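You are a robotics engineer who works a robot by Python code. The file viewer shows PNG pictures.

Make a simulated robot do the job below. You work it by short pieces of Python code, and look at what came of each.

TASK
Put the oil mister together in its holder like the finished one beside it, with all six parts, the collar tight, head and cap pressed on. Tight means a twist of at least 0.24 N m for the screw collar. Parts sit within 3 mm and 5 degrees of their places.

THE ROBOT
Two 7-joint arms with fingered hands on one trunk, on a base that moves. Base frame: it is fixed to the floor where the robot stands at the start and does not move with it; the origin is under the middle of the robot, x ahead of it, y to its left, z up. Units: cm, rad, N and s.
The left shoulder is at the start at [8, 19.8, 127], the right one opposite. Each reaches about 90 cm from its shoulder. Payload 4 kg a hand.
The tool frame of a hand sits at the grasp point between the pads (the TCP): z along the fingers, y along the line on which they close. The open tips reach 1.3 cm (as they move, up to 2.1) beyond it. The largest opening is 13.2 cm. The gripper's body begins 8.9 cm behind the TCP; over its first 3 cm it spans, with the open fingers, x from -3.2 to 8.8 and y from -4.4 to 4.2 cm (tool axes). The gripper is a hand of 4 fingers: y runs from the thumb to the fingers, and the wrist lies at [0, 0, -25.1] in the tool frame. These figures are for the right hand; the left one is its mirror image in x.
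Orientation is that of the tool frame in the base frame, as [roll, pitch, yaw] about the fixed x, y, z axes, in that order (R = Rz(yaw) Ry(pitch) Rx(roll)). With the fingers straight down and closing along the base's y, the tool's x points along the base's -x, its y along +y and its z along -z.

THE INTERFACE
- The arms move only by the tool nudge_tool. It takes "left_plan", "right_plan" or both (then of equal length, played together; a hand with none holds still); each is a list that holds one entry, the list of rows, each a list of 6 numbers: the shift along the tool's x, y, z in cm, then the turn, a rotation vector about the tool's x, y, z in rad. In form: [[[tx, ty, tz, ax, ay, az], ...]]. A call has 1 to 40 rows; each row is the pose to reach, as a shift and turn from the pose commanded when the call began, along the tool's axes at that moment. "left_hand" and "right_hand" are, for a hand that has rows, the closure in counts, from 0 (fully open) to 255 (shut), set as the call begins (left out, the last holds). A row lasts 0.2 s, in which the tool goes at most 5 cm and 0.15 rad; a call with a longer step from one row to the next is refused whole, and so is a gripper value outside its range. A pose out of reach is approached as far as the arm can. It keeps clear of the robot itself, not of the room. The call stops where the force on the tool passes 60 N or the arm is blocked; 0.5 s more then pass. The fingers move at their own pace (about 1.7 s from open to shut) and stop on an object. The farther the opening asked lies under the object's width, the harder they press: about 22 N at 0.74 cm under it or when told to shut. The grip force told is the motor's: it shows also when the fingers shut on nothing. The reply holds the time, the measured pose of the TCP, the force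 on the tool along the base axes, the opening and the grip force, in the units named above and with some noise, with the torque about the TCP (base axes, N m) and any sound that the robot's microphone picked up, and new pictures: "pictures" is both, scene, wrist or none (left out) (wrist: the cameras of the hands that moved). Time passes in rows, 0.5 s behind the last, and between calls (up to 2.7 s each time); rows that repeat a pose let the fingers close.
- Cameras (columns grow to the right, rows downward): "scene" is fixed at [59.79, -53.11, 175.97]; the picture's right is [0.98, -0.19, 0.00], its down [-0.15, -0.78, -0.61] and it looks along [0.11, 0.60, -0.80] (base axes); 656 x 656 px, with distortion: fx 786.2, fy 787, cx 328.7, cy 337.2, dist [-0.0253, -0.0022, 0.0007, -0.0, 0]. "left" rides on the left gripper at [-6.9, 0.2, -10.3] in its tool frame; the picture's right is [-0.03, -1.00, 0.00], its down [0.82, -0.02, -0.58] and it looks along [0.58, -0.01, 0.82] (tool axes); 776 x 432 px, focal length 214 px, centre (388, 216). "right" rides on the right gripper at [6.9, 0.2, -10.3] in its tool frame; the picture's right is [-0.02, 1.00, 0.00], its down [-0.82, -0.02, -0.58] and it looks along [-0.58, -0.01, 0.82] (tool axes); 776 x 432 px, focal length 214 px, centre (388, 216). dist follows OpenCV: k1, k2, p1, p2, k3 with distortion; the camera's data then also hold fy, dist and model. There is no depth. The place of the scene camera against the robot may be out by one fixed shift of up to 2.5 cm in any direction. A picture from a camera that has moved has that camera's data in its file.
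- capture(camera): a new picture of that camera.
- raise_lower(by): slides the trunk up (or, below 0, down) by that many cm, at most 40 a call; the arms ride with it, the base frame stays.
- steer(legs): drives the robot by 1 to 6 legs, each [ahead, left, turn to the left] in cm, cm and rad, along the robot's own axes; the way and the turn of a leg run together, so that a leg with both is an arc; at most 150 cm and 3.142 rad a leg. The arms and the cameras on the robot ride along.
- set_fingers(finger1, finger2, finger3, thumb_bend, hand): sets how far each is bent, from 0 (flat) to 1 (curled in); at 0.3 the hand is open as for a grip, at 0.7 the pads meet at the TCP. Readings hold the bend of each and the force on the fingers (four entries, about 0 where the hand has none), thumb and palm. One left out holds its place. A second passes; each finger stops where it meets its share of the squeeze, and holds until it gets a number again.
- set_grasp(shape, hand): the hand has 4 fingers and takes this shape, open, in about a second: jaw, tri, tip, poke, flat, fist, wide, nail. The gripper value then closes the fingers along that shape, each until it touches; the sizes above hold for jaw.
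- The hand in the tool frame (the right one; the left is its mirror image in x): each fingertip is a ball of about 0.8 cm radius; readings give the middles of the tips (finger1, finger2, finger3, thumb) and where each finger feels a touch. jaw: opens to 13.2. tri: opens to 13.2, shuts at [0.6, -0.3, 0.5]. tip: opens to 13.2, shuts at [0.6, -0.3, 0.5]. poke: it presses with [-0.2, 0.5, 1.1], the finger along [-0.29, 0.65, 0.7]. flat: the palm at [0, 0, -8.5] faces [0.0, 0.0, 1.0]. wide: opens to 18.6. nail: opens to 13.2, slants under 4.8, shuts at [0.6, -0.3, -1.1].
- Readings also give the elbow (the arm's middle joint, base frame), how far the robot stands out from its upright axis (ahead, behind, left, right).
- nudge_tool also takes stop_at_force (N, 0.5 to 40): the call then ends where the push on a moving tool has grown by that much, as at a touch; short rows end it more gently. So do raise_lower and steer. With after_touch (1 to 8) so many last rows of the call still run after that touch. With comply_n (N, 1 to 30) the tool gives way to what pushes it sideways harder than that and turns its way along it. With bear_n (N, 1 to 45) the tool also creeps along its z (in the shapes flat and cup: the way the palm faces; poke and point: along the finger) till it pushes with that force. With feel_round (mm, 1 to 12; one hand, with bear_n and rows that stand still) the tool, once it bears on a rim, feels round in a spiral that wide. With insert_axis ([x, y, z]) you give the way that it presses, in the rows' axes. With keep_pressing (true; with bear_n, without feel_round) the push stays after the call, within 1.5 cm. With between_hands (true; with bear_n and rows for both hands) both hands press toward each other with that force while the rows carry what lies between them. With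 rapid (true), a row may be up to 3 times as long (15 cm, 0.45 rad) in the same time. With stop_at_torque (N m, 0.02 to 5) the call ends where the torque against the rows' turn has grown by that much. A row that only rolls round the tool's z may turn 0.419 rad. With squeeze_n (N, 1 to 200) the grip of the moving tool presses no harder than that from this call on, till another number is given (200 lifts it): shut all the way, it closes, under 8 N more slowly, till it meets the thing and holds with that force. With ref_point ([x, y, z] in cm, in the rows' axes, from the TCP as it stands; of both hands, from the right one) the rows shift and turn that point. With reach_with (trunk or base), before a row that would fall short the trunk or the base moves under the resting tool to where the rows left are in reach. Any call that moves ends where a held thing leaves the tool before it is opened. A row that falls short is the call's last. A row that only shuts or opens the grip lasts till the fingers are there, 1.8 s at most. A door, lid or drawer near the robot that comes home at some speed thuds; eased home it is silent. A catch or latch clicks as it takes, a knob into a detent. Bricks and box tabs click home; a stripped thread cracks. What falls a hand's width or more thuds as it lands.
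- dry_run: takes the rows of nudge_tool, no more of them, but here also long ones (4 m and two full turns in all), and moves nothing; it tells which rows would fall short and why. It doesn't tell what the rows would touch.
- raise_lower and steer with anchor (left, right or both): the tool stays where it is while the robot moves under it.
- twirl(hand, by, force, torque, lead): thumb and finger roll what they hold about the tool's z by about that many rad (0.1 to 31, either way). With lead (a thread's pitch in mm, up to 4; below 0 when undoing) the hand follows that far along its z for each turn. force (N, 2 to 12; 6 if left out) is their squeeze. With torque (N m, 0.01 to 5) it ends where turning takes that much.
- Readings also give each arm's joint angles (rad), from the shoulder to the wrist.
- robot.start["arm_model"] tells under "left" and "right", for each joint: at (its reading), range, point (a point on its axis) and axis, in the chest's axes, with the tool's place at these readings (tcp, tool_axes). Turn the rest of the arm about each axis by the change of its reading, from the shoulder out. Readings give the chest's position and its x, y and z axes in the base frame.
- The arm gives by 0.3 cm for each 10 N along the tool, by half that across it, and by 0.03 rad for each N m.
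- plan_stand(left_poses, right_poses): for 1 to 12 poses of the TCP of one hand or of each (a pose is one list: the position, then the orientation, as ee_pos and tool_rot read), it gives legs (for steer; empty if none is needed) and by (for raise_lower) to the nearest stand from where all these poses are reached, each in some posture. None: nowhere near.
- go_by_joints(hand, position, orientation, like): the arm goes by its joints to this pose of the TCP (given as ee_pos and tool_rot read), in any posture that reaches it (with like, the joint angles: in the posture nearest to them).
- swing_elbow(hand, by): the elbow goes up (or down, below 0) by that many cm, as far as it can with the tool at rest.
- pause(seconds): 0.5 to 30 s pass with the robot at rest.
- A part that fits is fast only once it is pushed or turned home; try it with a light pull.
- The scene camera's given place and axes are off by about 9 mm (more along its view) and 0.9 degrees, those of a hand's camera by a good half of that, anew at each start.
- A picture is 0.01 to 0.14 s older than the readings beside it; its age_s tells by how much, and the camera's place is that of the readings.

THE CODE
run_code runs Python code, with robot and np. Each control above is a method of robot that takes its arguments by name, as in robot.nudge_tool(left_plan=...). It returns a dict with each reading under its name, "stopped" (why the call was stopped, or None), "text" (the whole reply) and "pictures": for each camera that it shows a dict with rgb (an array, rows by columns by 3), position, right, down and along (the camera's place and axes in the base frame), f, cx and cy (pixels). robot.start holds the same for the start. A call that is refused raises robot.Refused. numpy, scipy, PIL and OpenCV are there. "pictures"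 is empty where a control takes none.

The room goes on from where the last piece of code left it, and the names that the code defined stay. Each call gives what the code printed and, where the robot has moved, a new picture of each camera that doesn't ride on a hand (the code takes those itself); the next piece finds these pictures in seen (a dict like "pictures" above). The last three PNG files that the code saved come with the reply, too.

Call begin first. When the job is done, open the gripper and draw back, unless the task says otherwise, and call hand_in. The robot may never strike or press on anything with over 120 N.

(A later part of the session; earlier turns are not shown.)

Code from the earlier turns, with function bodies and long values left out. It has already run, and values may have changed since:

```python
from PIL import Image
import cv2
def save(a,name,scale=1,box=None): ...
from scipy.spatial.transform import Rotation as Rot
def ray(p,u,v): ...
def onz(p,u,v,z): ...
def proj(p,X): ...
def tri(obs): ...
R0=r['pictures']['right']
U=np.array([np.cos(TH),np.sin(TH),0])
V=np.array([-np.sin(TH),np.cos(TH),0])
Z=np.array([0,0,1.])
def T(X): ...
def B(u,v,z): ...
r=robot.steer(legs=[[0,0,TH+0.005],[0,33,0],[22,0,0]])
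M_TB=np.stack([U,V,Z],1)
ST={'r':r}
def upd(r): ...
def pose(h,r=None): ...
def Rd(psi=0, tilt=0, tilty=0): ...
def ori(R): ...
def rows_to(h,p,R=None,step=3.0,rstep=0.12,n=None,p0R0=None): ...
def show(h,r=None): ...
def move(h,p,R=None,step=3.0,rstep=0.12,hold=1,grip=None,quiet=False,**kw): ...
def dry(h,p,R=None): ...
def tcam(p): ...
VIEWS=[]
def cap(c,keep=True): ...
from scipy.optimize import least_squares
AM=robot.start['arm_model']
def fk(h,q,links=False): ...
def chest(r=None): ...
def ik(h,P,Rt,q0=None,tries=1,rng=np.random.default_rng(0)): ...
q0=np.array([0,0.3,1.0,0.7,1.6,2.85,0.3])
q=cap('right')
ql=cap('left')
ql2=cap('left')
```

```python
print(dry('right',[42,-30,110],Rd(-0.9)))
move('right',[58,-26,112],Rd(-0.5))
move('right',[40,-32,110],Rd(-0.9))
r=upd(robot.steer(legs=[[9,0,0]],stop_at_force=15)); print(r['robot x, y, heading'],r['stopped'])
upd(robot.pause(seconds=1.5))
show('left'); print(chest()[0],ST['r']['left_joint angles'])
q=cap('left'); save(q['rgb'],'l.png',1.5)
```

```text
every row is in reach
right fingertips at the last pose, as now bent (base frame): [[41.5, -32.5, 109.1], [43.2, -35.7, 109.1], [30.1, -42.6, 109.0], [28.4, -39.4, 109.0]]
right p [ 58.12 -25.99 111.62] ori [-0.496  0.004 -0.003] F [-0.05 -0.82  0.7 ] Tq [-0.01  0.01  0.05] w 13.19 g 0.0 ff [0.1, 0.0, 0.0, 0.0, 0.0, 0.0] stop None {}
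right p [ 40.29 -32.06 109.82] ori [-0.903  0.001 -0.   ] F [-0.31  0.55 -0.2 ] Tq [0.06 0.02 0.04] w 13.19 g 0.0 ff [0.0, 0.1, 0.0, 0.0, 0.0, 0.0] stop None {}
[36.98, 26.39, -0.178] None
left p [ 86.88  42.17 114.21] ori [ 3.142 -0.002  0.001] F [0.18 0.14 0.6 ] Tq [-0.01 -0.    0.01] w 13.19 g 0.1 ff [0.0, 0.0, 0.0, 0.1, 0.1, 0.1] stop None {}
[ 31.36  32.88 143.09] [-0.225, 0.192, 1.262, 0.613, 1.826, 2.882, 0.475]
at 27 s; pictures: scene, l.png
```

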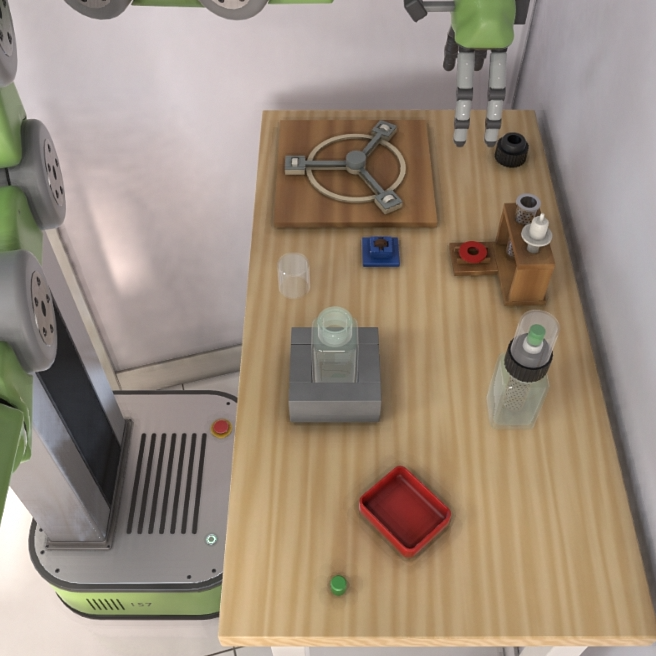

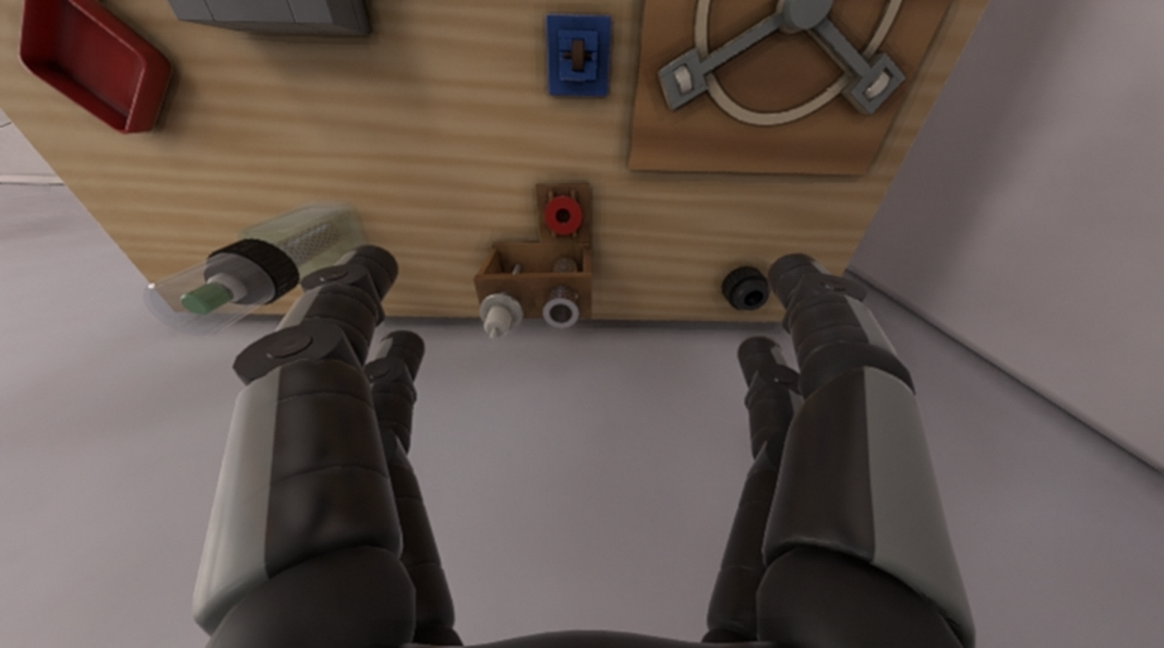

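```python
pi=np.pi
def safe_move(h,p,R,**kw):
    t=dry(h,p,R)
    if not t.startswith('every row'): print('NOT OK',p,t.split('\n')[0]); return None
    return move(h,p,R,**kw)
CAL=[([86,42,107],Rd(pi)),([83,42,100],Rd(pi)),([83,45,100],Rd(pi+0.7)),([80,48,102],Rd(pi+1.5)),([82,50,102],Rd(pi,0.4)),([84,48,103],Rd(pi-0.7)),([83,50,103],Rd(pi-1.5)),([76,42,104],Rd(pi-1.5,0,0.25)),([74,42,104],Rd(pi-2.3)),([74,46,104],Rd(pi-0.8,0.25)),([72,46,101],Rd(pi,0,-0.3))]
ids=[]
for p,R in CAL:
    if safe_move('left',p,R,rstep=0.14,hold=3,quiet=True) is not None:
        upd(robot.pause(seconds=0.5)); q=cap('left'); ids.append(q['id'])
print(ids)
def sheet(ims,name,cols=2):
    while len(ims)%cols: ims=ims+[np.zeros_like(ims[0])]
    Image.fromarray(np.vstack([np.hstack(ims[i:i+cols]) for i in range(0,len(ims),cols)])).save(name)
sheet([VIEWS[i]['rgb'] for i in ids[:6]],'a.png');sheet([VIEWS[i]['rgb'] for i in ids[6:]],'b.png')
```

```text
[6, 7, 8, 9, 10, 11, 12, 13, 14, 15, 16]
at 55 s; pictures: scene, a.png, b.png
```

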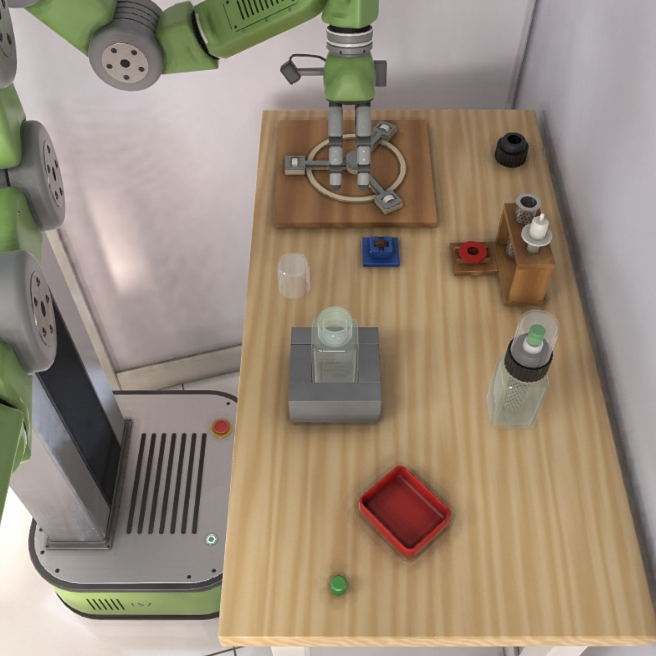

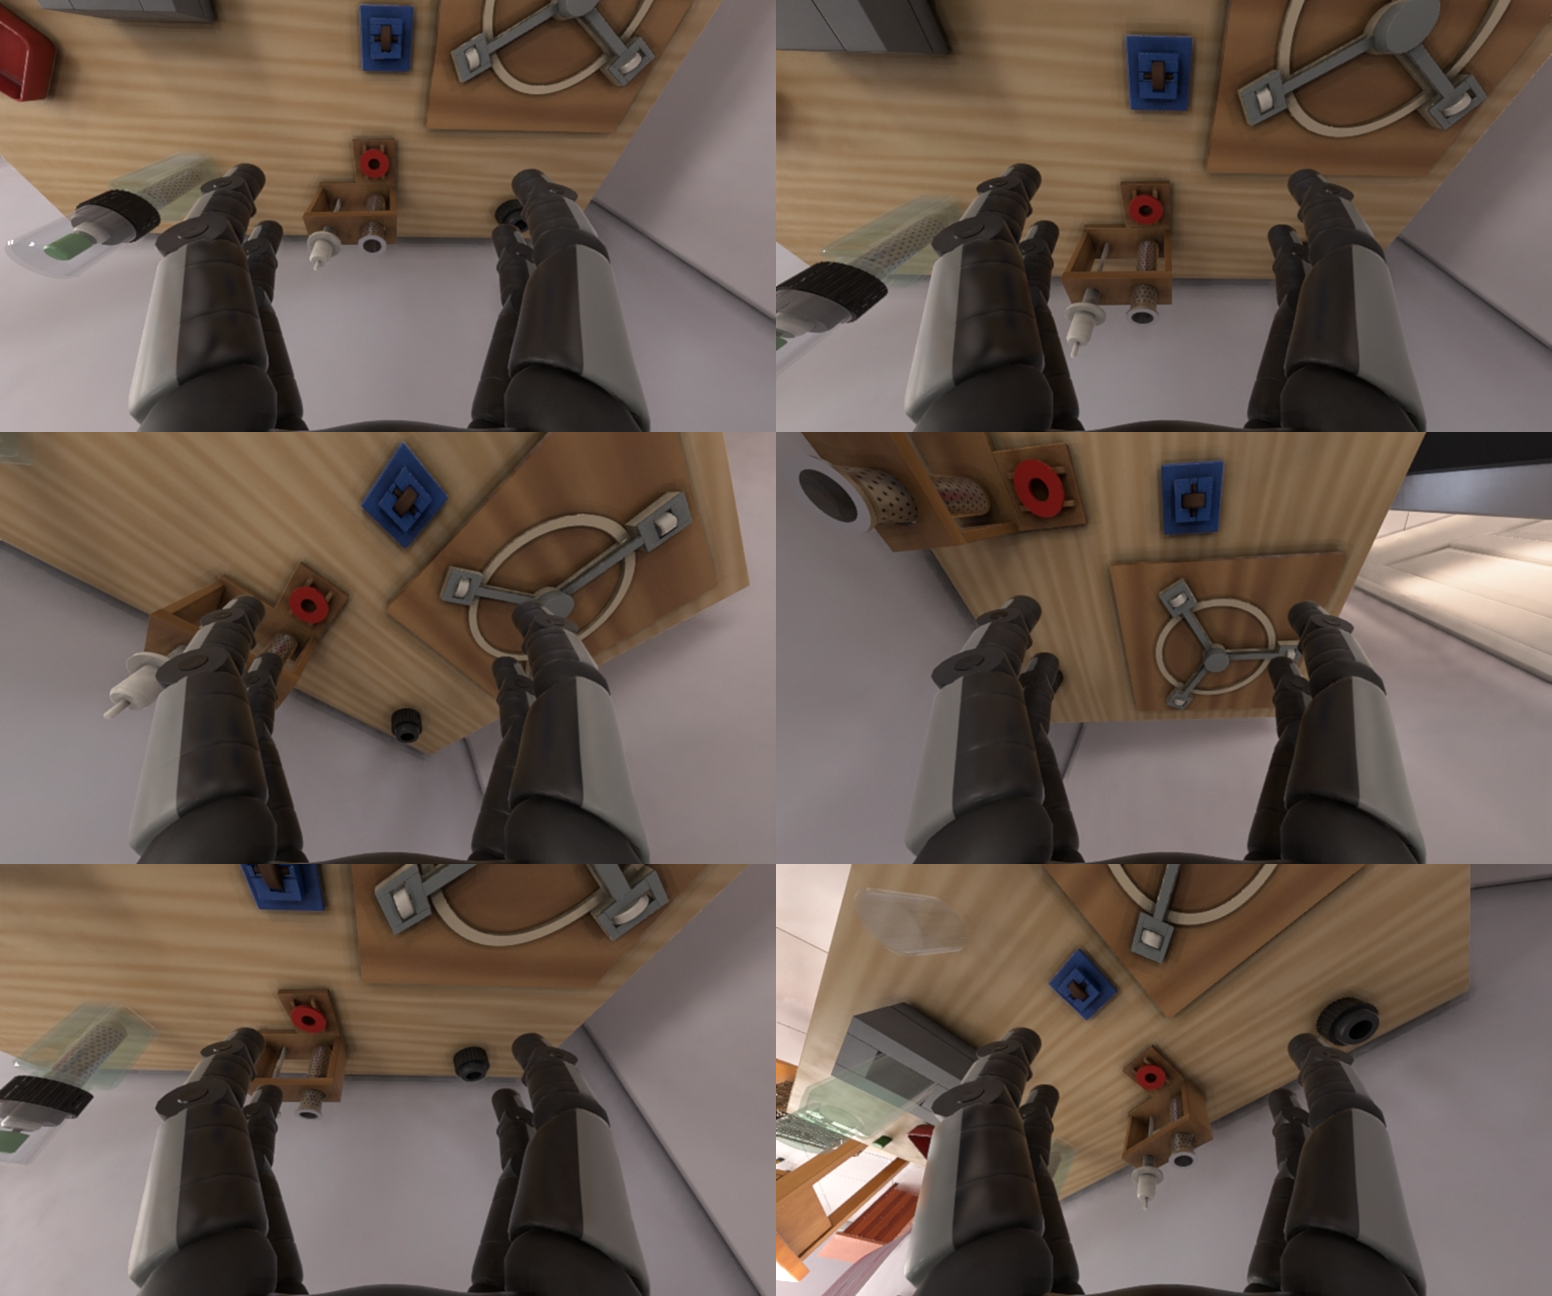

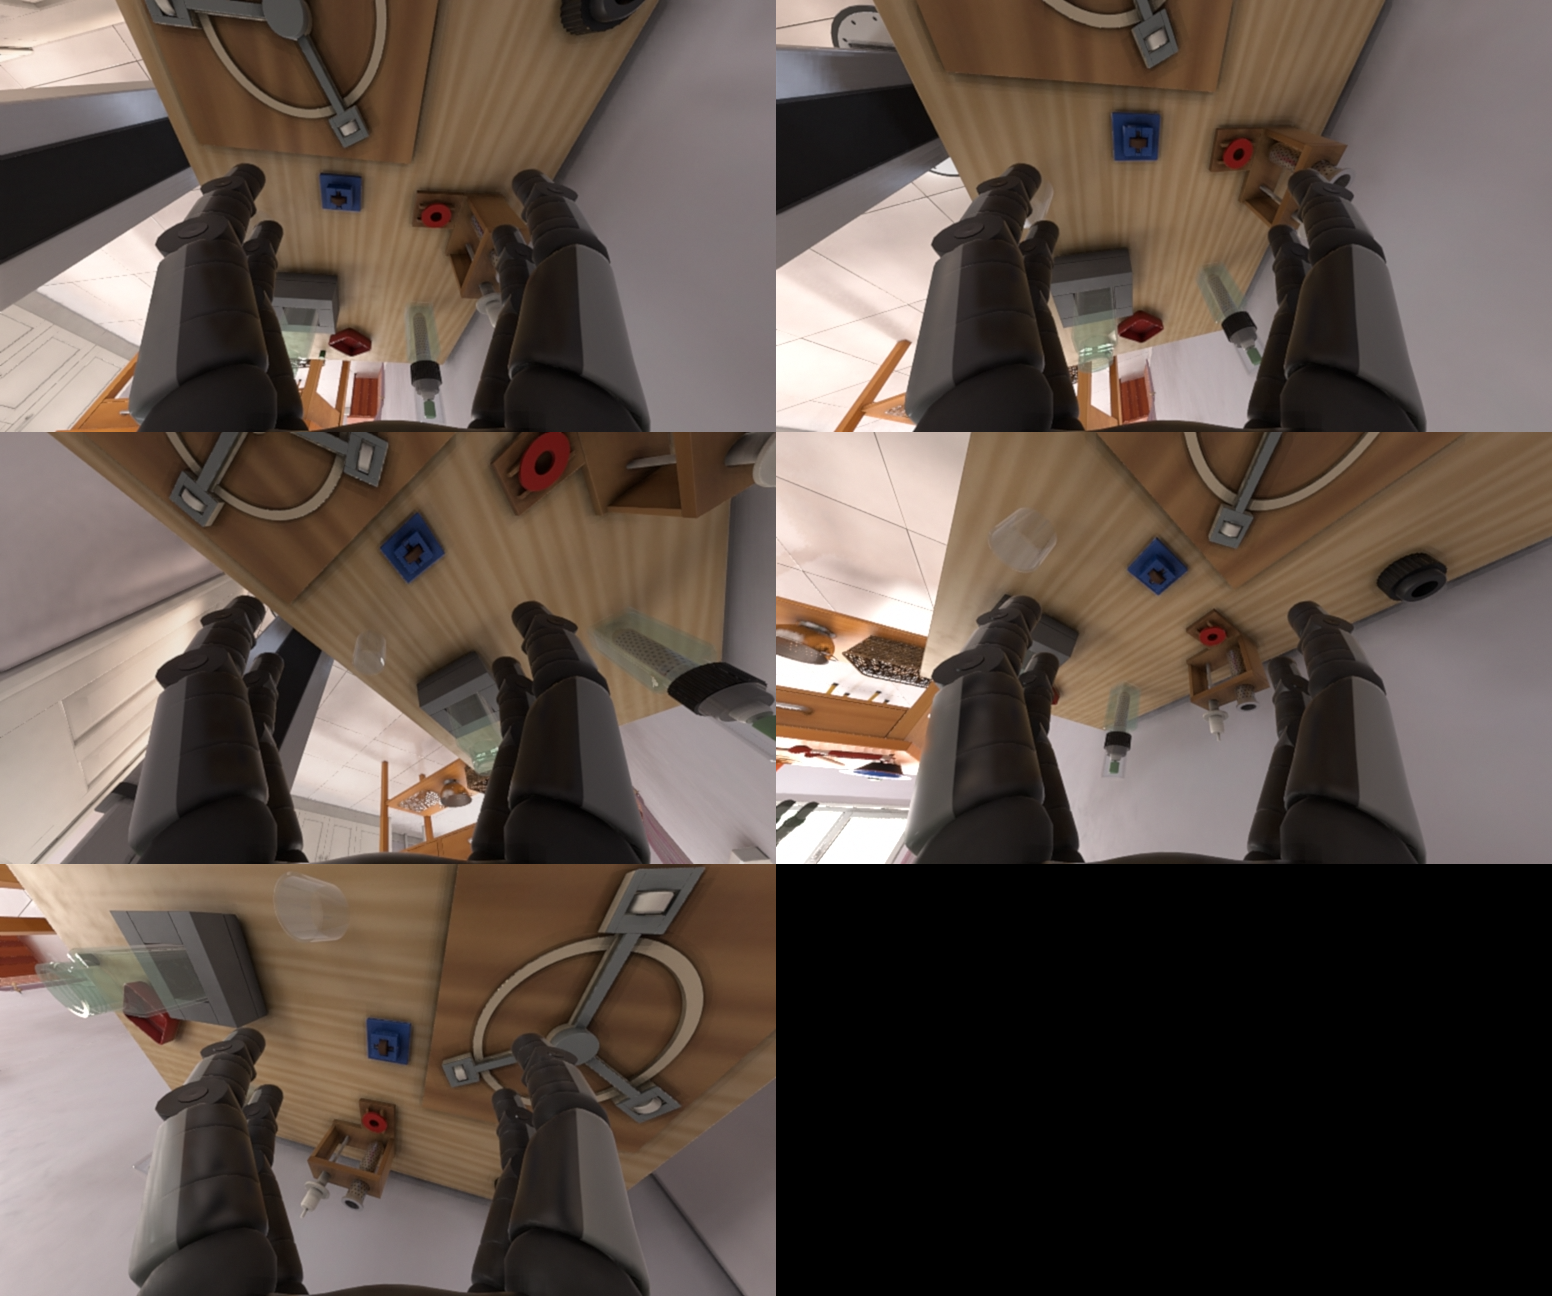

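```python
DELTA={'left':np.zeros(7),'right':np.zeros(7),'scene':np.zeros(7)}
def corr(q,d=None):
    d=DELTA[q['cam']] if d is None else d
    C=np.stack([q['right'],q['down'],q['along']],1)
    uu,_,vv=np.linalg.svd(C);C=uu@vv
    C2=C@Rot.from_rotvec(d[3:6]).as_matrix()
    o=dict(q); o['position']=q['position']+C@d[:3]; o['right'],o['down'],o['along']=C2.T; o['f']=q['f']*(1+d[6])
    if 'fy' in q: o['fy']=q['fy']*(1+d[6])
    return o
def rect(q,z,u0,u1,v0,v1,res=0.05):
    us=np.arange(u0,u1,res);vs=np.arange(v1,v0,-res)
    G=np.stack(np.meshgrid(us,vs),-1).reshape(-1,2);X=np.c_[G,np.full(len(G),z)]
    px=fproj(q,X).reshape(len(vs),len(us),2).astype(np.float32)
    return cv2.remap(q['rgb'],px[...,0],px[...,1],cv2.INTER_CUBIC),px
def fproj(q,X):
    X=np.atleast_2d(np.array(X,float))-q['position']
    zc=X@q['along']; zc=np.where(zc<0.5,1e-6,zc)
    x=X@q['right']/zc;y=X@q['down']/zc
    if q.get('dist') is not None:
        k1,k2,p1,p2,k3=q['dist'];r2=x*x+y*y;k=1+k1*r2+k2*r2*r2
        x,y=x*k+2*p1*x*y+p2*(r2+2*x*x),y*k+p1*(r2+2*y*y)+2*p2*x*y
    return np.stack([q['cx']+q['f']*x,q['cy']+q.get('fy',q['f'])*y],1)
# finger mask
fm=np.full((432,776),255,np.uint8)
cv2.fillPoly(fm,[np.array([[120,432],[148,230],[195,175],[245,155],[275,175],[292,230],[290,340],[315,415],[460,415],[485,230],[505,175],[530,160],[585,185],[620,260],[660,432]])],0)
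sift=cv2.SIFT_create(contrastThreshold=0.01)
def feats(q,mask,z=88.5,box=(55,107,5,80)):
    im,px=rect(corr(q),z,*box,res=0.07)
    m=cv2.remap(mask,px[...,0],px[...,1],cv2.INTER_NEAREST); m=cv2.erode(m,np.ones((15,15),np.uint8))
    g=cv2.cvtColor(im,cv2.COLOR_RGB2GRAY).astype(np.float32); g=np.clip(g*110/np.median(g[m>0]),0,255).astype(np.uint8)
    kp=sift.detect(g,m); kp=[k for k in kp if k.size<16]
    seen_=set();k2=[]
    for k in kp:
        key=(round(k.pt[0],1),round(k.pt[1],1))
        if key in seen_: continue
        seen_.add(key);k.angle=0;k2.append(k)
    kp,de=sift.compute(g,k2)
    P=np.array([k.pt for k in kp],np.float32)-0.25
    uv=cv2.remap(px,P[:,:1].copy(),P[:,1:].copy(),cv2.INTER_LINEAR)[:,0]
    return uv,de,P
FT={i:feats(VIEWS[i],fm) for i in [5]+ids}
print({i:len(f[0]) for i,f in FT.items()})
def rays(q,uv):
    x=(uv[:,0]-q['cx'])/q['f'];y=(uv[:,1]-q['cy'])/q['f']
    d=q['along']+x[:,None]*q['right']+y[:,None]*q['down']; return d/np.linalg.norm(d,axis=1)[:,None]
bf=cv2.BFMatcher()
def matches(FT):
    PM=[];ks=list(FT)
    for a in range(len(ks)):
        for b in range(a+1,len(ks)):
            i,j=ks[a],ks[b]
            ms=[m for m,n in bf.knnMatch(FT[i][1],FT[j][1],k=2) if m.distance<0.75*n.distance and np.linalg.norm(FT[i][2][m.queryIdx]-FT[j][2][m.trainIdx])<40]
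            if len(ms)>3: PM.append((i,j,FT[i][0][[m.queryIdx for m in ms]],FT[j][0][[m.trainIdx for m in ms]]))
    return PM
PM=matches(FT); print(sum(len(p[2]) for p in PM))
def res_(d,PM):
    out=[];Q={}
    for i,j,a,b in PM:
        for k in(i,j):
            if k not in Q: Q[k]=corr(VIEWS[k],d)
        da=rays(Q[i],a);db=rays(Q[j],b);n=np.cross(da,db);t=Q[j]['position']-Q[i]['position']
        # angular epipolar error in px
        den=np.sqrt(np.linalg.norm(np.cross(t,da),axis=1)**2+np.linalg.norm(np.cross(t,db),axis=1)**2)
        out.append(n@t/den*213)
    return np.concatenate(out)
print('before',np.median(abs(res_(np.zeros(7),PM))))
s=least_squares(res_,np.zeros(7),args=(PM,),loss='cauchy',f_scale=0.5,x_scale=[1,1,1,.03,.03,.03,.03])
print(np.array2string(s.x,precision=4),np.median(abs(s.fun)))
J=s.jac;print(np.array2string(0.4*np.sqrt(np.diag(np.linalg.inv(J.T@J))),precision=4))
```

```text
{5: 780, 6: 708, 7: 818, 8: 740, 9: 835, 10: 546, 11: 747, 12: 590, 13: 630, 14: 761, 15: 631, 16: 852}
5432
before 0.6692647384506938
[ 0.1192 -0.1595  0.1655 -0.004  -0.0069  0.0054  0.0046] 0.49199018390886584
[0.0116 0.0156 0.0251 0.0004 0.0004 0.0004 0.001 ]
at 55 s; pictures: none, as the robot has not moved
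```

```python
DELTA['left']=s.x.copy()
from scipy import ndimage as ndi
def colour_contour(q,kind):
    a=q['rgb'].astype(float)+1
    if kind=='red': f=a[...,0]/(a.sum(2)); th=0.62
    else: f=a[...,2]/a.sum(2); th=0.40
    return f,th
# red gasket centres
obs=[]
for i in [5]+ids:
    q=corr(VIEWS[i]); c=fproj(q,[90.8,42,89])[0]
    f,th=colour_contour(q,'red')
    lab,n=ndi.label(ndi.binary_fill_holes(f>th)); best=None
    for k in range(1,n+1):
        ys,xs=np.nonzero(lab==k)
        if len(ys)>150 and np.hypot(xs.mean()-c[0],ys.mean()-c[1])<30 and ys.min()>0: best=(xs.mean(),ys.mean(),len(ys))
    if best: obs.append((q,best[0],best[1]))
print(tri(obs))
G=tri(obs)[0]
ims=[]
for i in [5]+ids:
    im,_=rect(corr(VIEWS[i]),G[2],G[0]-4,G[0]+4,G[1]-4,G[1]+4,res=0.025)
    im=im.copy();cv2.circle(im,(160,160),72,(0,255,0),1);cv2.drawMarker(im,(160,160),(0,255,0)); ims.append(im)
sheet(ims,'a.png',4)
```

```text
(array([90.66, 40.06, 88.18]), [0.18, 0.06, 0.06, 0.09, 0.04, 0.11, 0.07, 0.06, 0.05, 0.08, 0.08])
at 55 s; pictures: a.png
```

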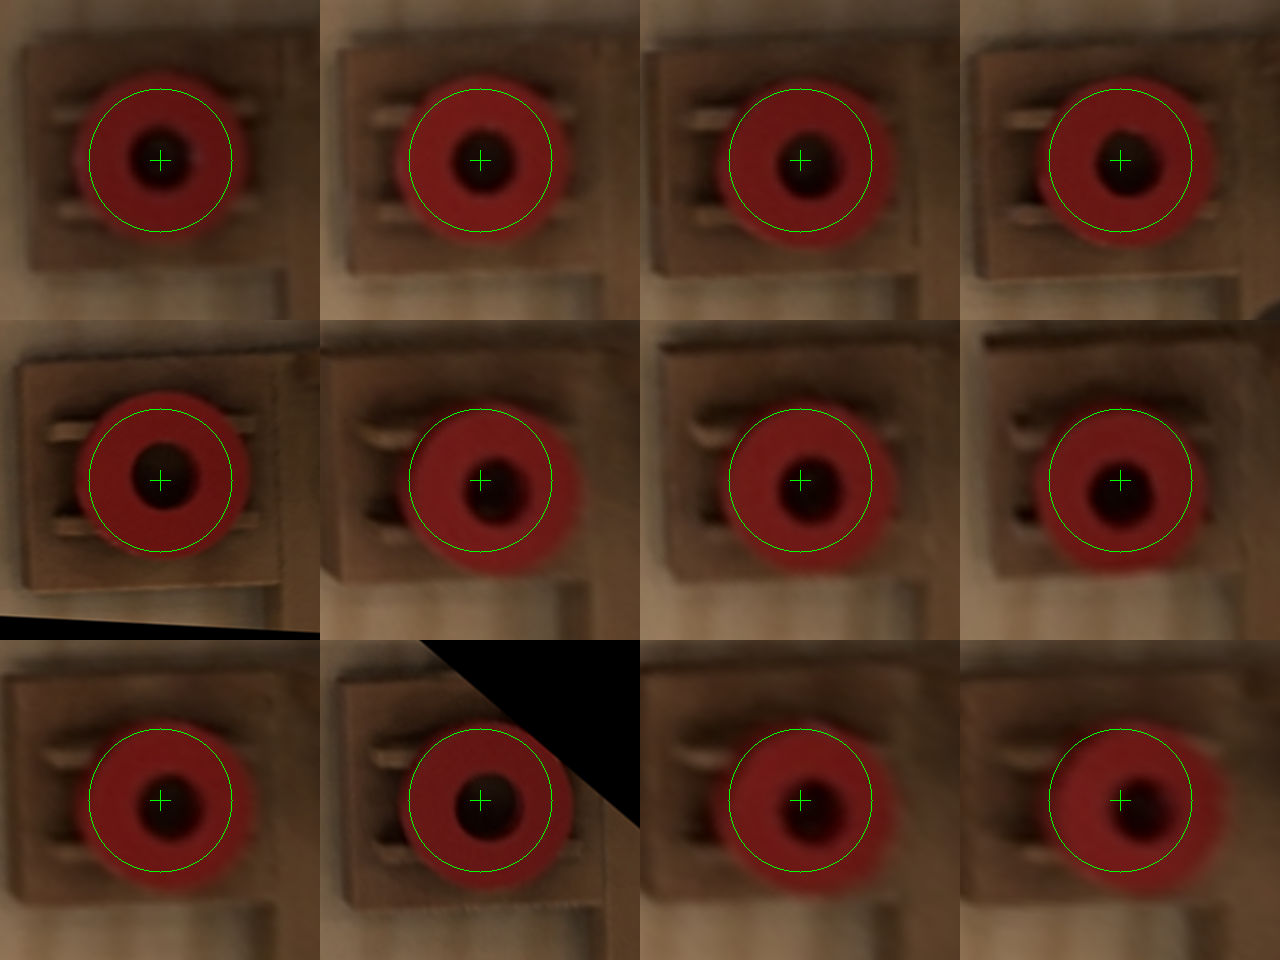

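```python
def crop(q,X,half,out=400):
    c=fproj(q,X)[0]; s_=out/(2*half)
    A=np.array([[s_,0,out/2-s_*c[0]],[0,s_,out/2-s_*c[1]]])
    return cv2.warpAffine(q['rgb'],A,(out,out),flags=cv2.INTER_CUBIC),A
def circ(c,r,n=48,a0=0,a1=2*np.pi,R=None):
    a=np.linspace(a0,a1,n,endpoint=(a1-a0<6.28)); d=np.stack([r*np.cos(a),r*np.sin(a),0*a],1)
    if R is not None: d=d@R.T
    return np.array(c,float)+d
def draw(im,A,q,X,col=(0,255,0),closed=True,dots=False):
    p=fproj(q,X)@A[:,:2].T+A[:,2]
    if dots:
        for x in p: cv2.circle(im,tuple(np.round(x*8).astype(int)),8,col,-1,cv2.LINE_AA,3)
    else: cv2.polylines(im,[np.round(p*8).astype(np.int32)],closed,col,1,cv2.LINE_AA,3)
def bright(im,g=0.75): return (255*(im/255.)**g).astype(np.uint8)
ims=[]
for i in [5,6,7,9,11,15]:
    q=corr(VIEWS[i]); d=(np.array([96.7,37.5,97])-q['position'])@q['along']
    im,A=crop(q,[96.7,37.5,96],9*213/d,520); ims.append(bright(im))
sheet(ims,'a.png',3)
Q=lambda i:corr(VIEWS[i])
print('filter',tri([(Q(6),372,244),(Q(7),1142-776,316),(Q(9),828-776,495-432),(Q(11),1184-776,1161-864)]))
print('stem',tri([(Q(7),1074-776,356),(Q(8),107,716-432),(Q(11),1146-776,1207-864),(Q(15),1219-776,738-432),(Q(16),304,1214-864)]))
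print('collar',tri([(Q(8),408,734-432),(Q(10),471,1074-864),(Q(11),1360-776,1026-864),(Q(15),1427-776,584-432)]))
```

```text
filter (array([97.04, 40.23, 98.35]), [0.21, 0.11, 0.03, 0.28])
stem (array([ 97.95,  34.09, 101.54]), [0.13, 0.16, 0.11, 0.17, 0.22])
collar (array([99.95, 63.81, 89.67]), [0.14, 0.56, 0.15, 0.34])
at 55 s; pictures: a.png
```

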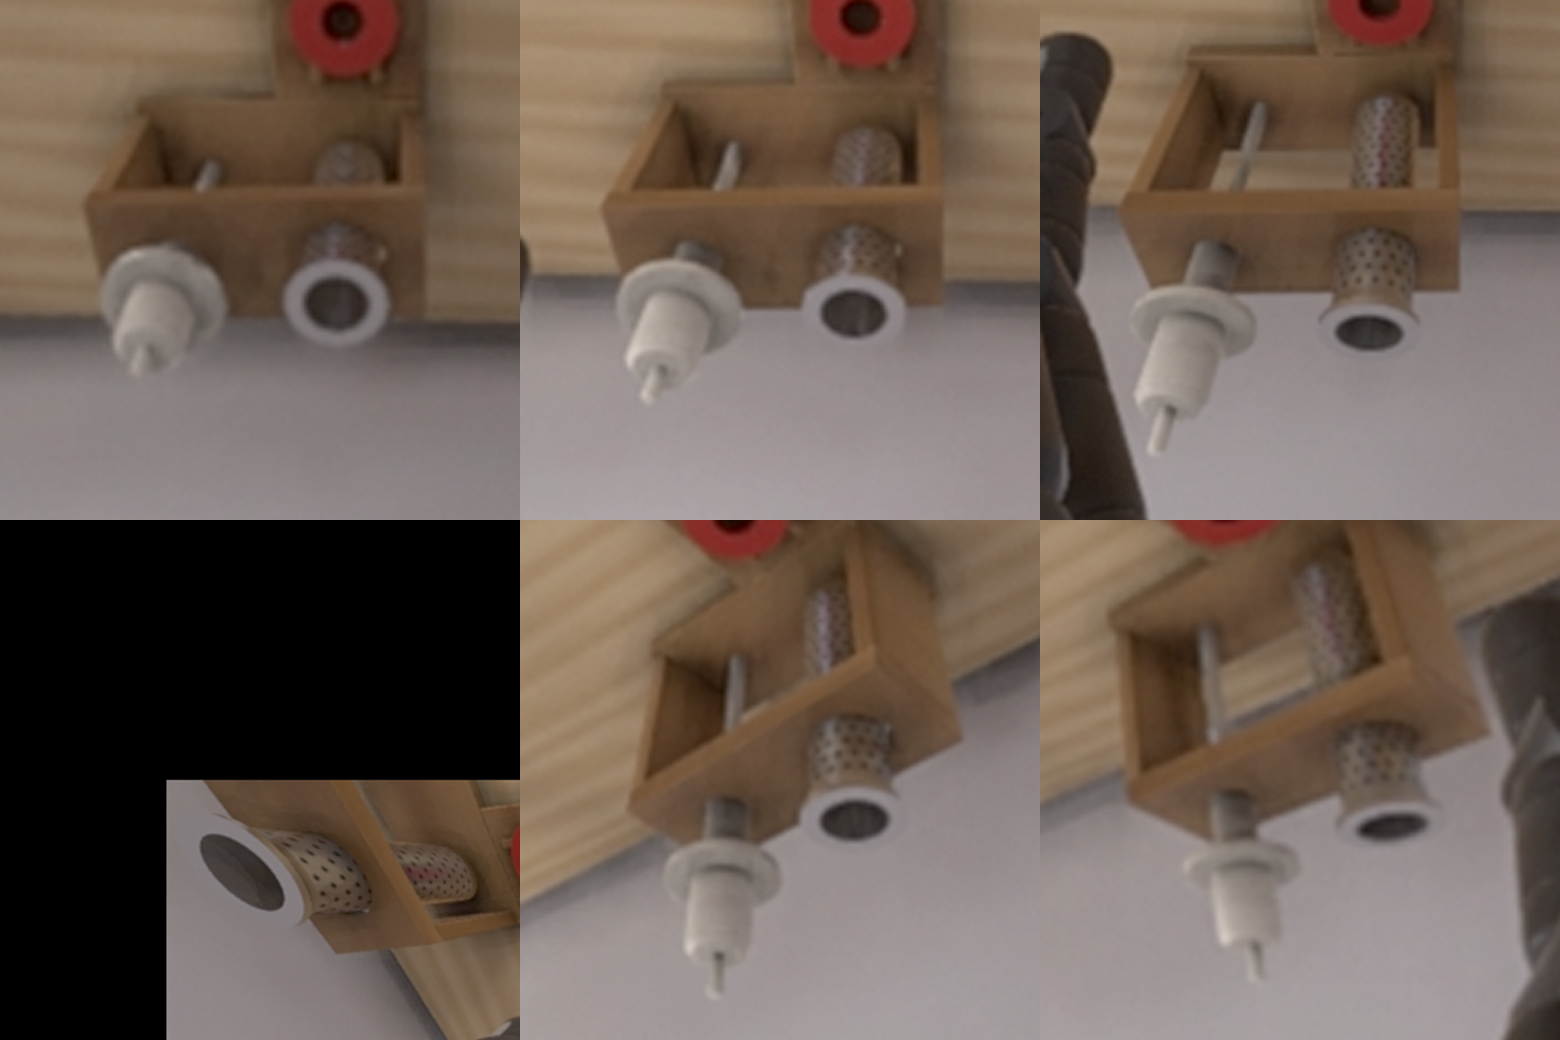

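```python
def chan(q,kind):
    a=q['rgb'].astype(np.float32)
    if kind=='R': return a[...,0]
    if kind=='G': return a[...,1]
    if kind=='B': return a[...,2]
    if kind=='RG': return a[...,0]-a[...,1]
    if kind=='BR': return a[...,2]-a[...,0]
    if kind=='GR': return a[...,1]-a[...,0]
    return a.mean(2)
def edges(q,X,Xout,kind,sign,rng=3.0,minstr=3,mask=None):
    # X points on curve, Xout points just outside; sign=+1: brighter outside
    p=fproj(q,X); t=np.gradient(p,axis=0); nrm=np.stack([t[:,1],-t[:,0]],1); nrm/=np.linalg.norm(nrm,axis=1)[:,None]+1e-9
    nrm*=np.sign(((fproj(q,Xout)-p)*nrm).sum(1))[:,None]
    im=chan(q,kind); ss=np.arange(-rng-1,rng+1.01,0.1); H,W=im.shape
    P=p[:,None,:]+ss[None,:,None]*nrm[:,None,:]
    prof=ndi.map_coordinates(im,[P[...,1],P[...,0]],order=3,mode='nearest')
    g=ndi.gaussian_filter1d(prof,5,axis=1,order=1)*10
    g=abs(g) if sign==0 else g*sign
    g=g[:,10:-10]; k=g.argmax(1); st=g.max(1); off=ss[10:-10][k]
    ok=(st>minstr)&(k>0)&(k<g.shape[1]-1)&(p[:,0]>4)&(p[:,0]<W-5)&(p[:,1]>4)&(p[:,1]<H-5)
    if mask is not None: ok&=mask[np.clip(p[:,1].astype(int),0,H-1),np.clip(p[:,0].astype(int),0,W-1)]>0
    return p+off[:,None]*nrm,nrm,ok
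def fitc(cs,vids,cam='left',free_delta=False,iters=3,rng=3.0,mask=None,verbose=True):
    # cs: list of dict(c,r,kind,sign,views?,fix?)
    d=DELTA[cam].copy()
    for it in range(iters):
        ob=[]
        for ci,c in enumerate(cs):
            for i in c.get('views',vids):
                q=corr(VIEWS[i],d if VIEWS[i]['cam']==cam else None); n=c.get('n',40)
                e,nr,ok=edges(q,circ(c['c'],c['r'],n),circ(c['c'],c['r']*1.05,n),c['kind'],c['sign'],rng if it==0 else max(1.5,rng/2),c.get('min',3),mask if VIEWS[i]['cam']!='scene' else None)
                if ok.sum()>3: ob.append((ci,i,e[ok],nr[ok],ok,n))
        x0=np.r_[np.concatenate([np.r_[c['c'],c['r']] for c in cs]),d]
        def f(x):
            dd=x[-7:] if free_delta else d; Qs={i:corr(VIEWS[i],dd if VIEWS[i]['cam']==cam else None) for i in set(o[1] for o in ob)}
            out=[((fproj(Qs[i],circ(x[4*ci:4*ci+3],x[4*ci+3],n)[ok])-e)*nr).sum(1) for ci,i,e,nr,ok,n in ob]
            for ci,c in enumerate(cs):
                for k,v in c.get('fix',{}).items(): out.append([30*(x[4*ci+k]-v)])
            out.append(1e-3*(x-x0)); return np.concatenate(out)
        s=least_squares(f,x0,loss='soft_l1',f_scale=0.3,x_scale='jac')
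        for ci,c in enumerate(cs): c['c']=s.x[4*ci:4*ci+3].copy();c['r']=s.x[4*ci+3]
        if free_delta: d=s.x[-7:].copy()
    if verbose:
        k=0;rep={}
        for ci,i,e,nr,ok,n in ob: rep.setdefault(ci,[]).append('%d:%.2f'%(i,np.median(abs(s.fun[k:k+len(e)]))));k+=len(e)
        for ci,c in enumerate(cs): print(c.get('name'),c['c'],'r %.3f'%c['r'],' '.join(rep.get(ci,[])))
    return d
# ring estimate
print(tri([(Q(7),1405-776,25),(Q(9),1217-776,662-432),(Q(8),552,603-432),(Q(16),573,1045-864),(Q(12),288,16)]))
cs=[dict(name='ghole',c=[90.7,40.0,88.5],r=0.85,kind='R',sign=1),dict(name='gout',c=[90.7,40.0,88.4],r=2.1,kind='RG',sign=-1),
    dict(name='fin',c=[97.04,40.23,98.35],r=0.95,kind='I',sign=1,views=[5,6,7,9,11,15,16])]
d=fitc(cs,[5]+ids,mask=fm)
im,_=rect(Q(16),88.2,58,88,46,76,0.04);im2,_=rect(Q(9),88.2,58,88,46,76,0.04);sheet([im,im2],'a.png')
```

```text
(array([73.42, 59.43, 89.37]), [0.04, 0.35, 0.36, 0.11, 0.27])
ghole [90.56 40.04 88.7 ] r 0.792 5:0.50 6:0.10 7:0.39 8:0.50 9:0.71 10:0.20 11:0.51 12:0.20 13:0.10 14:0.40 15:0.20 16:0.40
gout [90.59 40.04 88.56] r 2.096 5:0.35 6:0.11 7:0.41 8:0.41 9:0.89 10:0.40 11:0.41 12:0.21 13:0.11 14:0.61 15:0.25 16:0.30
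fin [96.77 40.27 98.61] r 1.057 5:0.18 6:0.11 7:0.42 9:0.70 11:0.87 15:0.10 16:0.09
at 55 s; pictures: a.png
```

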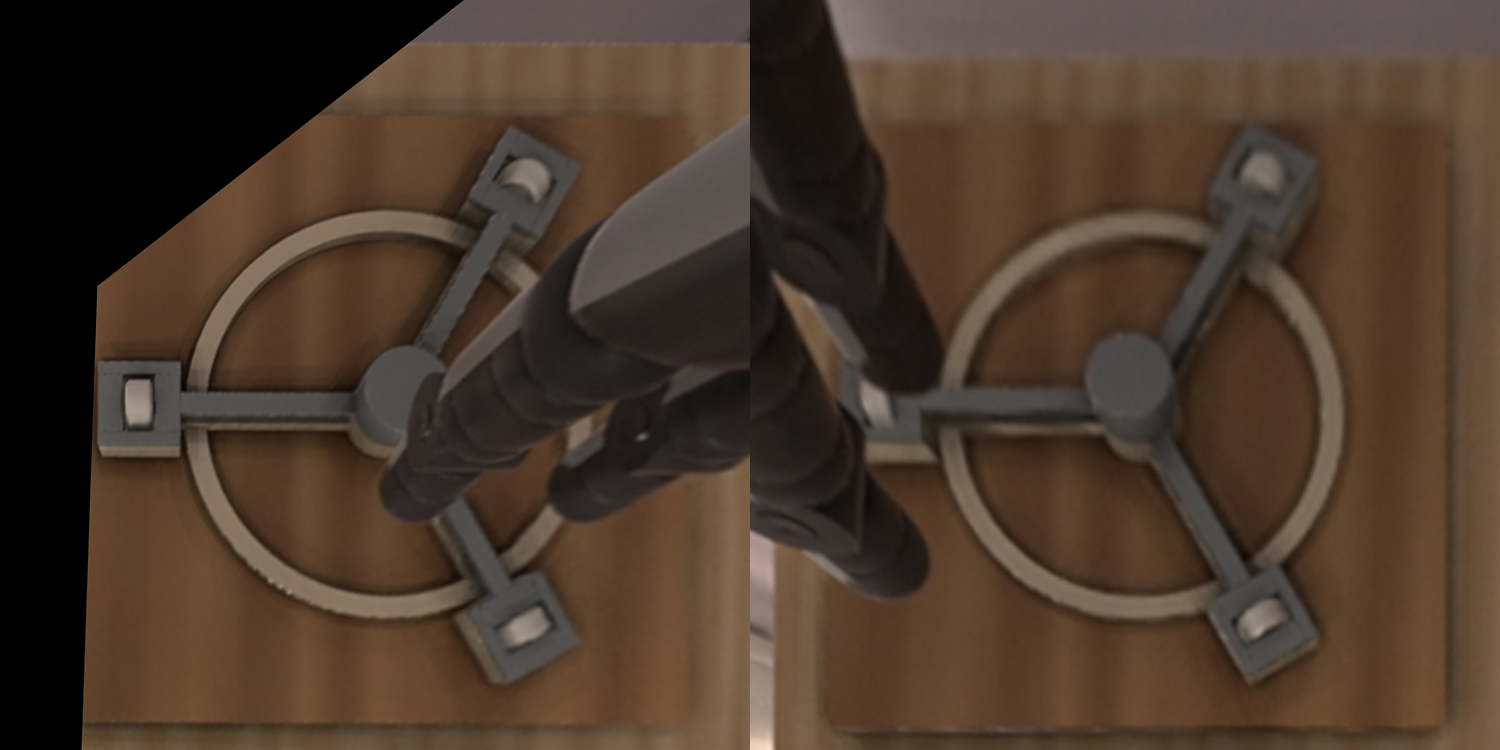

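```python
cs+= [dict(name='ringo',c=[73.7,59.4,88.1],r=8.15,kind='B',sign=-1,n=120,min=6),dict(name='ringi',c=[73.7,59.4,88.1],r=7.3,kind='B',sign=1,n=120,min=6)]
d=fitc(cs,[5]+ids,mask=fm,free_delta=True,iters=4)
print(np.array2string(d,precision=4),np.array2string(DELTA['left'],precision=4))
for i in [5]+ids:
    q=VIEWS[i];p,R=q['tool'];C=np.stack([q['right'],q['down'],q['along']],1)
    print(i,R.T@(q['position']-p),np.array2string(Rot.from_matrix(R.T@C).as_rotvec(),precision=4))
```

```text
ghole [90.54 40.02 88.66] r 0.789 5:0.38 6:0.09 7:0.35 8:0.55 9:0.70 10:0.19 11:0.50 12:0.40 13:0.10 14:0.55 15:0.31 16:0.50
gout [90.58 40.01 88.5 ] r 2.096 5:0.29 6:0.10 7:0.35 8:0.44 9:0.81 10:0.39 11:0.30 12:0.41 13:0.15 14:0.66 15:0.35 16:0.46
fin [96.76 40.23 98.56] r 1.104 5:0.26 6:0.19 7:0.39 9:0.29 11:0.81 15:0.21 16:0.31
ringo [73.56 59.49 87.97] r 8.183 5:0.12 6:0.28 7:0.39 8:0.34 9:0.21 10:0.53 11:0.74 12:0.25 13:0.33 14:0.30 15:0.82 16:0.25
ringi [73.55 59.52 87.94] r 7.326 5:0.18 6:0.33 7:0.51 8:0.29 9:0.37 10:0.82 11:0.67 12:0.39 13:0.32 14:0.37 15:0.57 16:0.33
[ 0.2172 -0.1877  0.1127 -0.0036 -0.0112  0.0067  0.0086] [ 0.1192 -0.1595  0.1655 -0.004  -0.0069  0.0054  0.0046]
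5 [ -7.14   0.19 -10.34] [-0.477   0.4926 -1.5414]
6 [ -6.97   0.24 -10.25] [-0.4783  0.4921 -1.542 ]
7 [ -7.12   0.27 -10.38] [-0.4812  0.4906 -1.5379]
8 [ -6.98   0.08 -10.44] [-0.4782  0.4886 -1.542 ]
9 [ -6.85   0.07 -10.26] [-0.4783  0.4889 -1.5439]
10 [ -6.72   0.22 -10.48] [-0.4766  0.4875 -1.542 ]
11 [ -7.03   0.22 -10.58] [-0.4768  0.4908 -1.541 ]
12 [ -6.82   0.24 -10.37] [-0.4784  0.4889 -1.541 ]
13 [ -6.96   0.11 -10.42] [-0.4778  0.4903 -1.5408]
14 [ -6.94   0.12 -10.42] [-0.4783  0.489  -1.5387]
15 [ -6.88   0.24 -10.62] [-0.4767  0.4897 -1.5417]
16 [ -6.92   0.18 -10.5 ] [-0.4765  0.4873 -1.5387]
at 55 s; pictures: none, as the robot has not moved
```

```python
import copy
MOUNT={'left':(np.array([-6.94,0.18,-10.42]),Rot.from_rotvec([-0.478,0.4895,-1.541]).as_matrix())}
def from_tool(q):
    p,R=q['tool'];t,Rm=MOUNT[q['cam']];o=dict(q);o['position']=p+R@t;o['right'],o['down'],o['along']=(R@Rm).T;return o
VIEWS_orig=list(VIEWS)
for i in [5]+ids: VIEWS[i]=from_tool(VIEWS_orig[i])
cs2=copy.deepcopy(cs)
d2=fitc(cs2,[5]+ids,mask=fm,free_delta=True,iters=4)
print(np.array2string(d2,precision=4))
s2=least_squares(res_,np.zeros(7),args=(PM,),loss='cauchy',f_scale=0.5,x_scale=[1,1,1,.03,.03,.03,.03])
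print(np.array2string(s2.x,precision=4),np.median(abs(s2.fun)))
```

```text
ghole [90.73 40.09 88.17] r 0.809 5:0.19 6:0.40 7:0.45 8:0.65 9:0.35 10:0.10 11:0.21 12:0.11 13:0.10 14:0.40 15:0.50 16:0.40
gout [90.75 40.09 88.04] r 2.100 5:0.20 6:0.40 7:0.35 8:0.60 9:0.31 10:0.30 11:0.30 12:0.11 13:0.20 14:0.27 15:0.50 16:0.35
fin [97.11 40.32 98.08] r 1.088 5:0.09 6:0.29 7:0.40 9:0.33 11:0.01 15:0.78 16:0.19
ringo [73.47 59.52 87.56] r 8.245 5:0.40 6:0.80 7:0.55 8:0.48 9:0.50 10:0.19 11:0.81 12:0.30 13:0.51 14:0.30 15:0.91 16:0.49
ringi [73.47 59.52 87.6 ] r 7.365 5:0.30 6:0.89 7:0.58 8:0.21 9:0.30 10:0.11 11:1.11 12:0.42 13:0.91 14:0.20 15:0.82 16:0.30
[ 0.0692 -0.3585  0.4792 -0.0032 -0.0025  0.0023  0.0043]
[ 0.0584 -0.3341  0.5354 -0.0023 -0.0022  0.0031  0.0011] 0.5027343059102642
at 55 s; pictures: none, as the robot has not moved
```

```python
for i in [5]+ids: VIEWS[i]=VIEWS_orig[i]
DELTA['left']=d.copy()
bid=[]
for p,R in [([74,36,109],Rd(pi-0.6)),([70,21,108],Rd(pi-0.6)),([70,19,102.5],Rd(pi)),([75,19,102.5],Rd(pi)),([70,17,102.5],Rd(pi/2)),([68,19,102.5],Rd(0.3))]:
    if safe_move('left',p,R,rstep=0.14,hold=3,quiet=True) is not None:
        upd(robot.pause(seconds=0.5)); q=cap('left'); bid.append(q['id']); print(ST['r']['left_joint angles'],chest()[0])
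print(bid)
ims=[]
for i in bid:
    q=Q(i); dd=(np.array([69.8,18.5,99])-q['position'])@q['along']
    im,A=crop(q,[69.8,18.5,99],4.5*213/dd,520); ims.append(bright(im))
sheet(ims,'a.png',3)
```

```text
[-0.447, -0.426, 1.543, 0.913, 1.95, 2.749, 0.218] [ 31.3   32.87 143.34]
[-0.799, -0.124, 1.335, 0.778, 2.047, 2.639, 0.667] [ 31.22  32.78 143.29]
[-0.836, 0.012, 0.922, 1.023, 2.126, 2.538, 1.386] [ 31.23  32.77 143.29]
[-0.759, 0.194, 0.81, 0.908, 2.176, 2.473, 1.36] [ 31.21  32.77 143.3 ]
[-0.862, -0.003, 1.127, 0.735, 2.269, 2.353, -0.024] [ 31.2   32.76 143.3 ]
[-0.866, -0.183, 1.41, 0.567, 2.334, 2.251, -1.22] [ 31.19  32.78 143.3 ]
[17, 18, 19, 20, 21, 22]
at 71 s; pictures: scene, a.png
```

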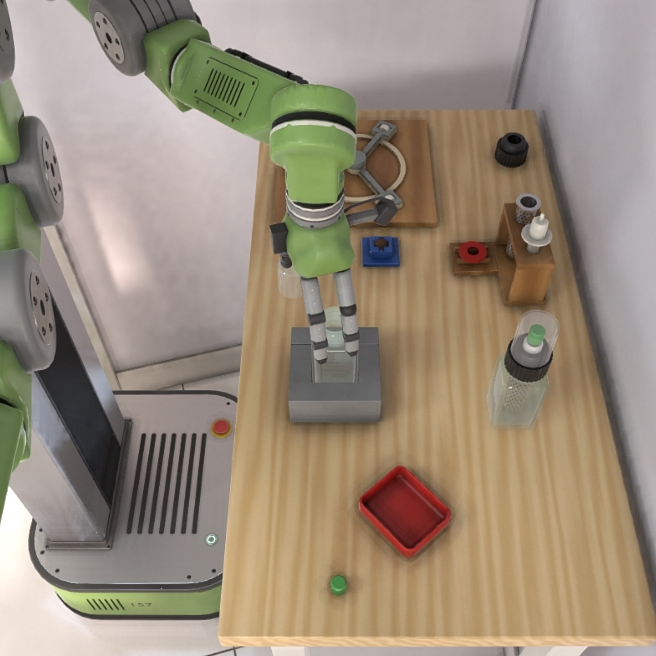

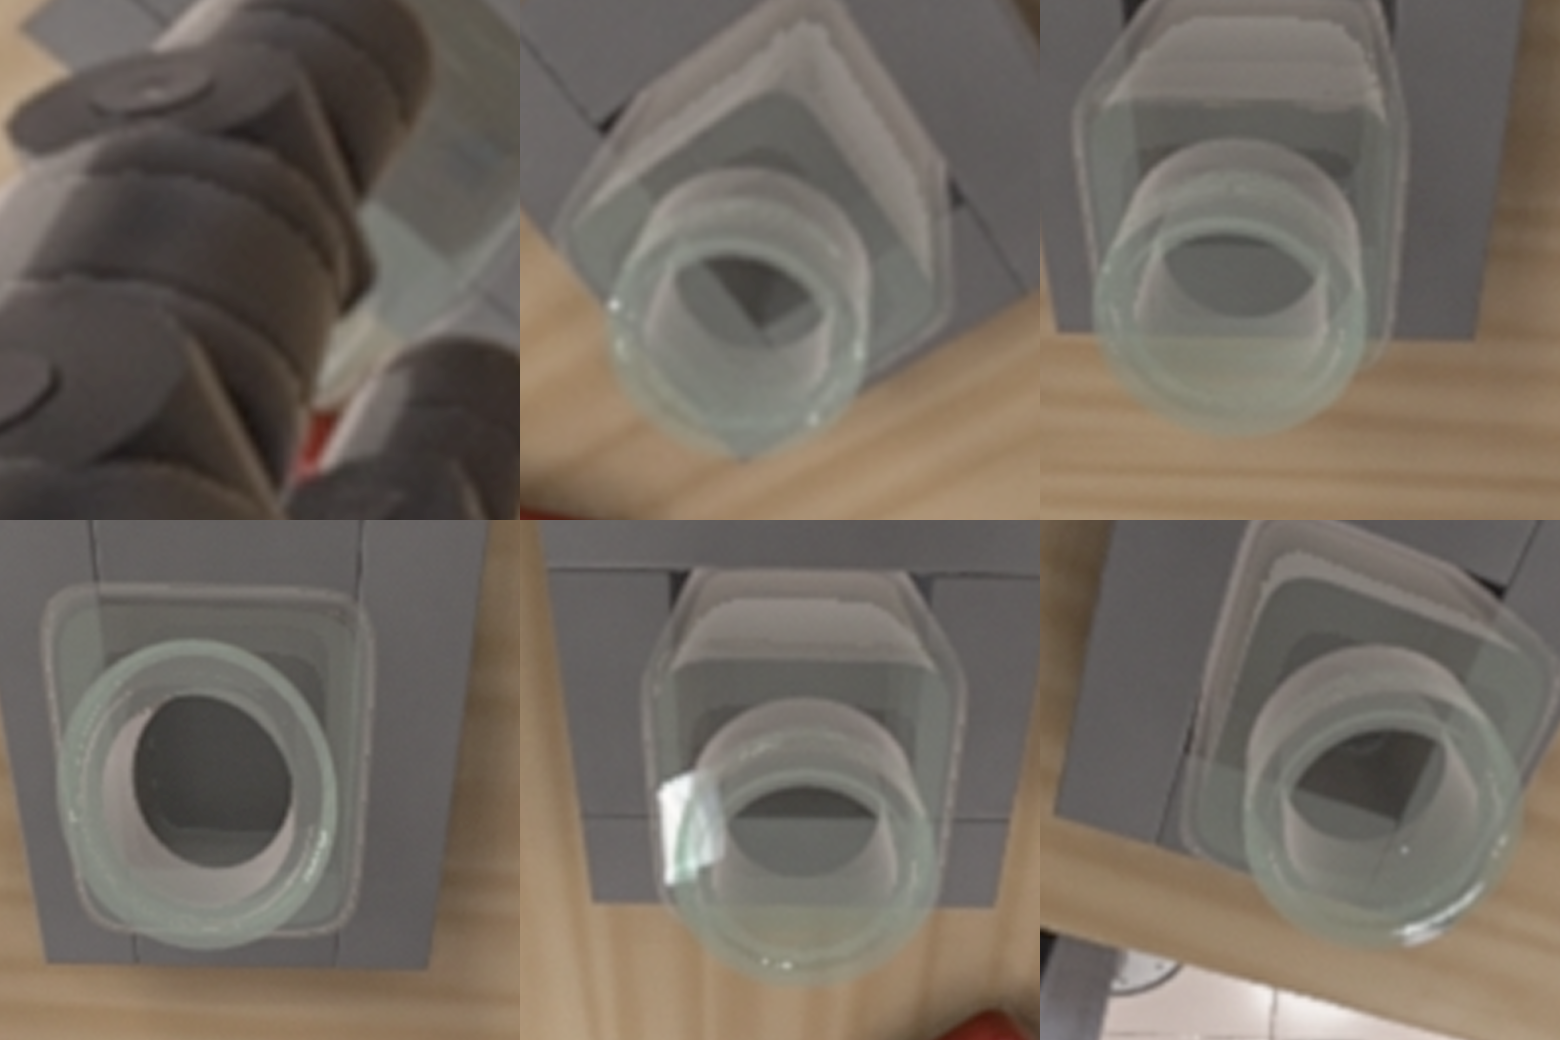

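```python
def uncrop(i,X,halfcm,x,y,out=520):
    q=Q(i); dd=(np.array(X)-q['position'])@q['along']; _,A=crop(q,X,halfcm*213/dd,out)
    return (q,)+tuple((np.array([x,y])-A[:,2])/A[0,0])
X=[69.8,18.5,99]
print(tri([uncrop(18,X,4.5,737-520,333),uncrop(19,X,4.5,1230-1040,313),uncrop(20,X,4.5,197,792-520),uncrop(21,X,4.5,803-520,868-520),uncrop(22,X,4.5,1383-1040,825-520)]))
c0=tri([uncrop(18,X,4.5,737-520,333),uncrop(19,X,4.5,1230-1040,313),uncrop(20,X,4.5,197,792-520),uncrop(21,X,4.5,803-520,868-520),uncrop(22,X,4.5,1383-1040,825-520)])[0]
bc=[dict(name='lip',c=c0,r=2.15,kind='GR',sign=-1,min=1.0,n=60)]
fitc(bc,bid[1:],mask=None,rng=3)
def overlay(vids,X,halfcm,circs,name,cols=3,out=520,g=0.75):
    ims=[]
    for i in vids:
        q=Q(i); dd=(np.array(X)-q['position'])@q['along']; im,A=crop(q,X,halfcm*q['f']/dd,out); im=bright(im,g)
        for c in circs: draw(im,A,q,circ(c[0],c[1],24,R=(c[3] if len(c)>3 else None)),c[2] if len(c)>2 else (255,0,0),dots=True)
        ims.append(im)
    sheet(ims,name,min(cols,len(ims)))
c=bc[0]['c']
overlay(bid[1:],c,3.5,[(c,bc[0]['r'],(255,0,0)),(c,1.8,(255,255,0)),(c-[0,0,2.0],1.45,(0,0,255))],'a.png')
```

```text
(array([ 70.03,  17.45, 100.32]), [0.12, 0.07, 0.25, 0.18, 0.23])
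lip [ 70.08  17.51 100.41] r 2.221 18:0.64 19:0.57 20:0.52 21:0.86 22:0.66
at 71 s; pictures: a.png
```

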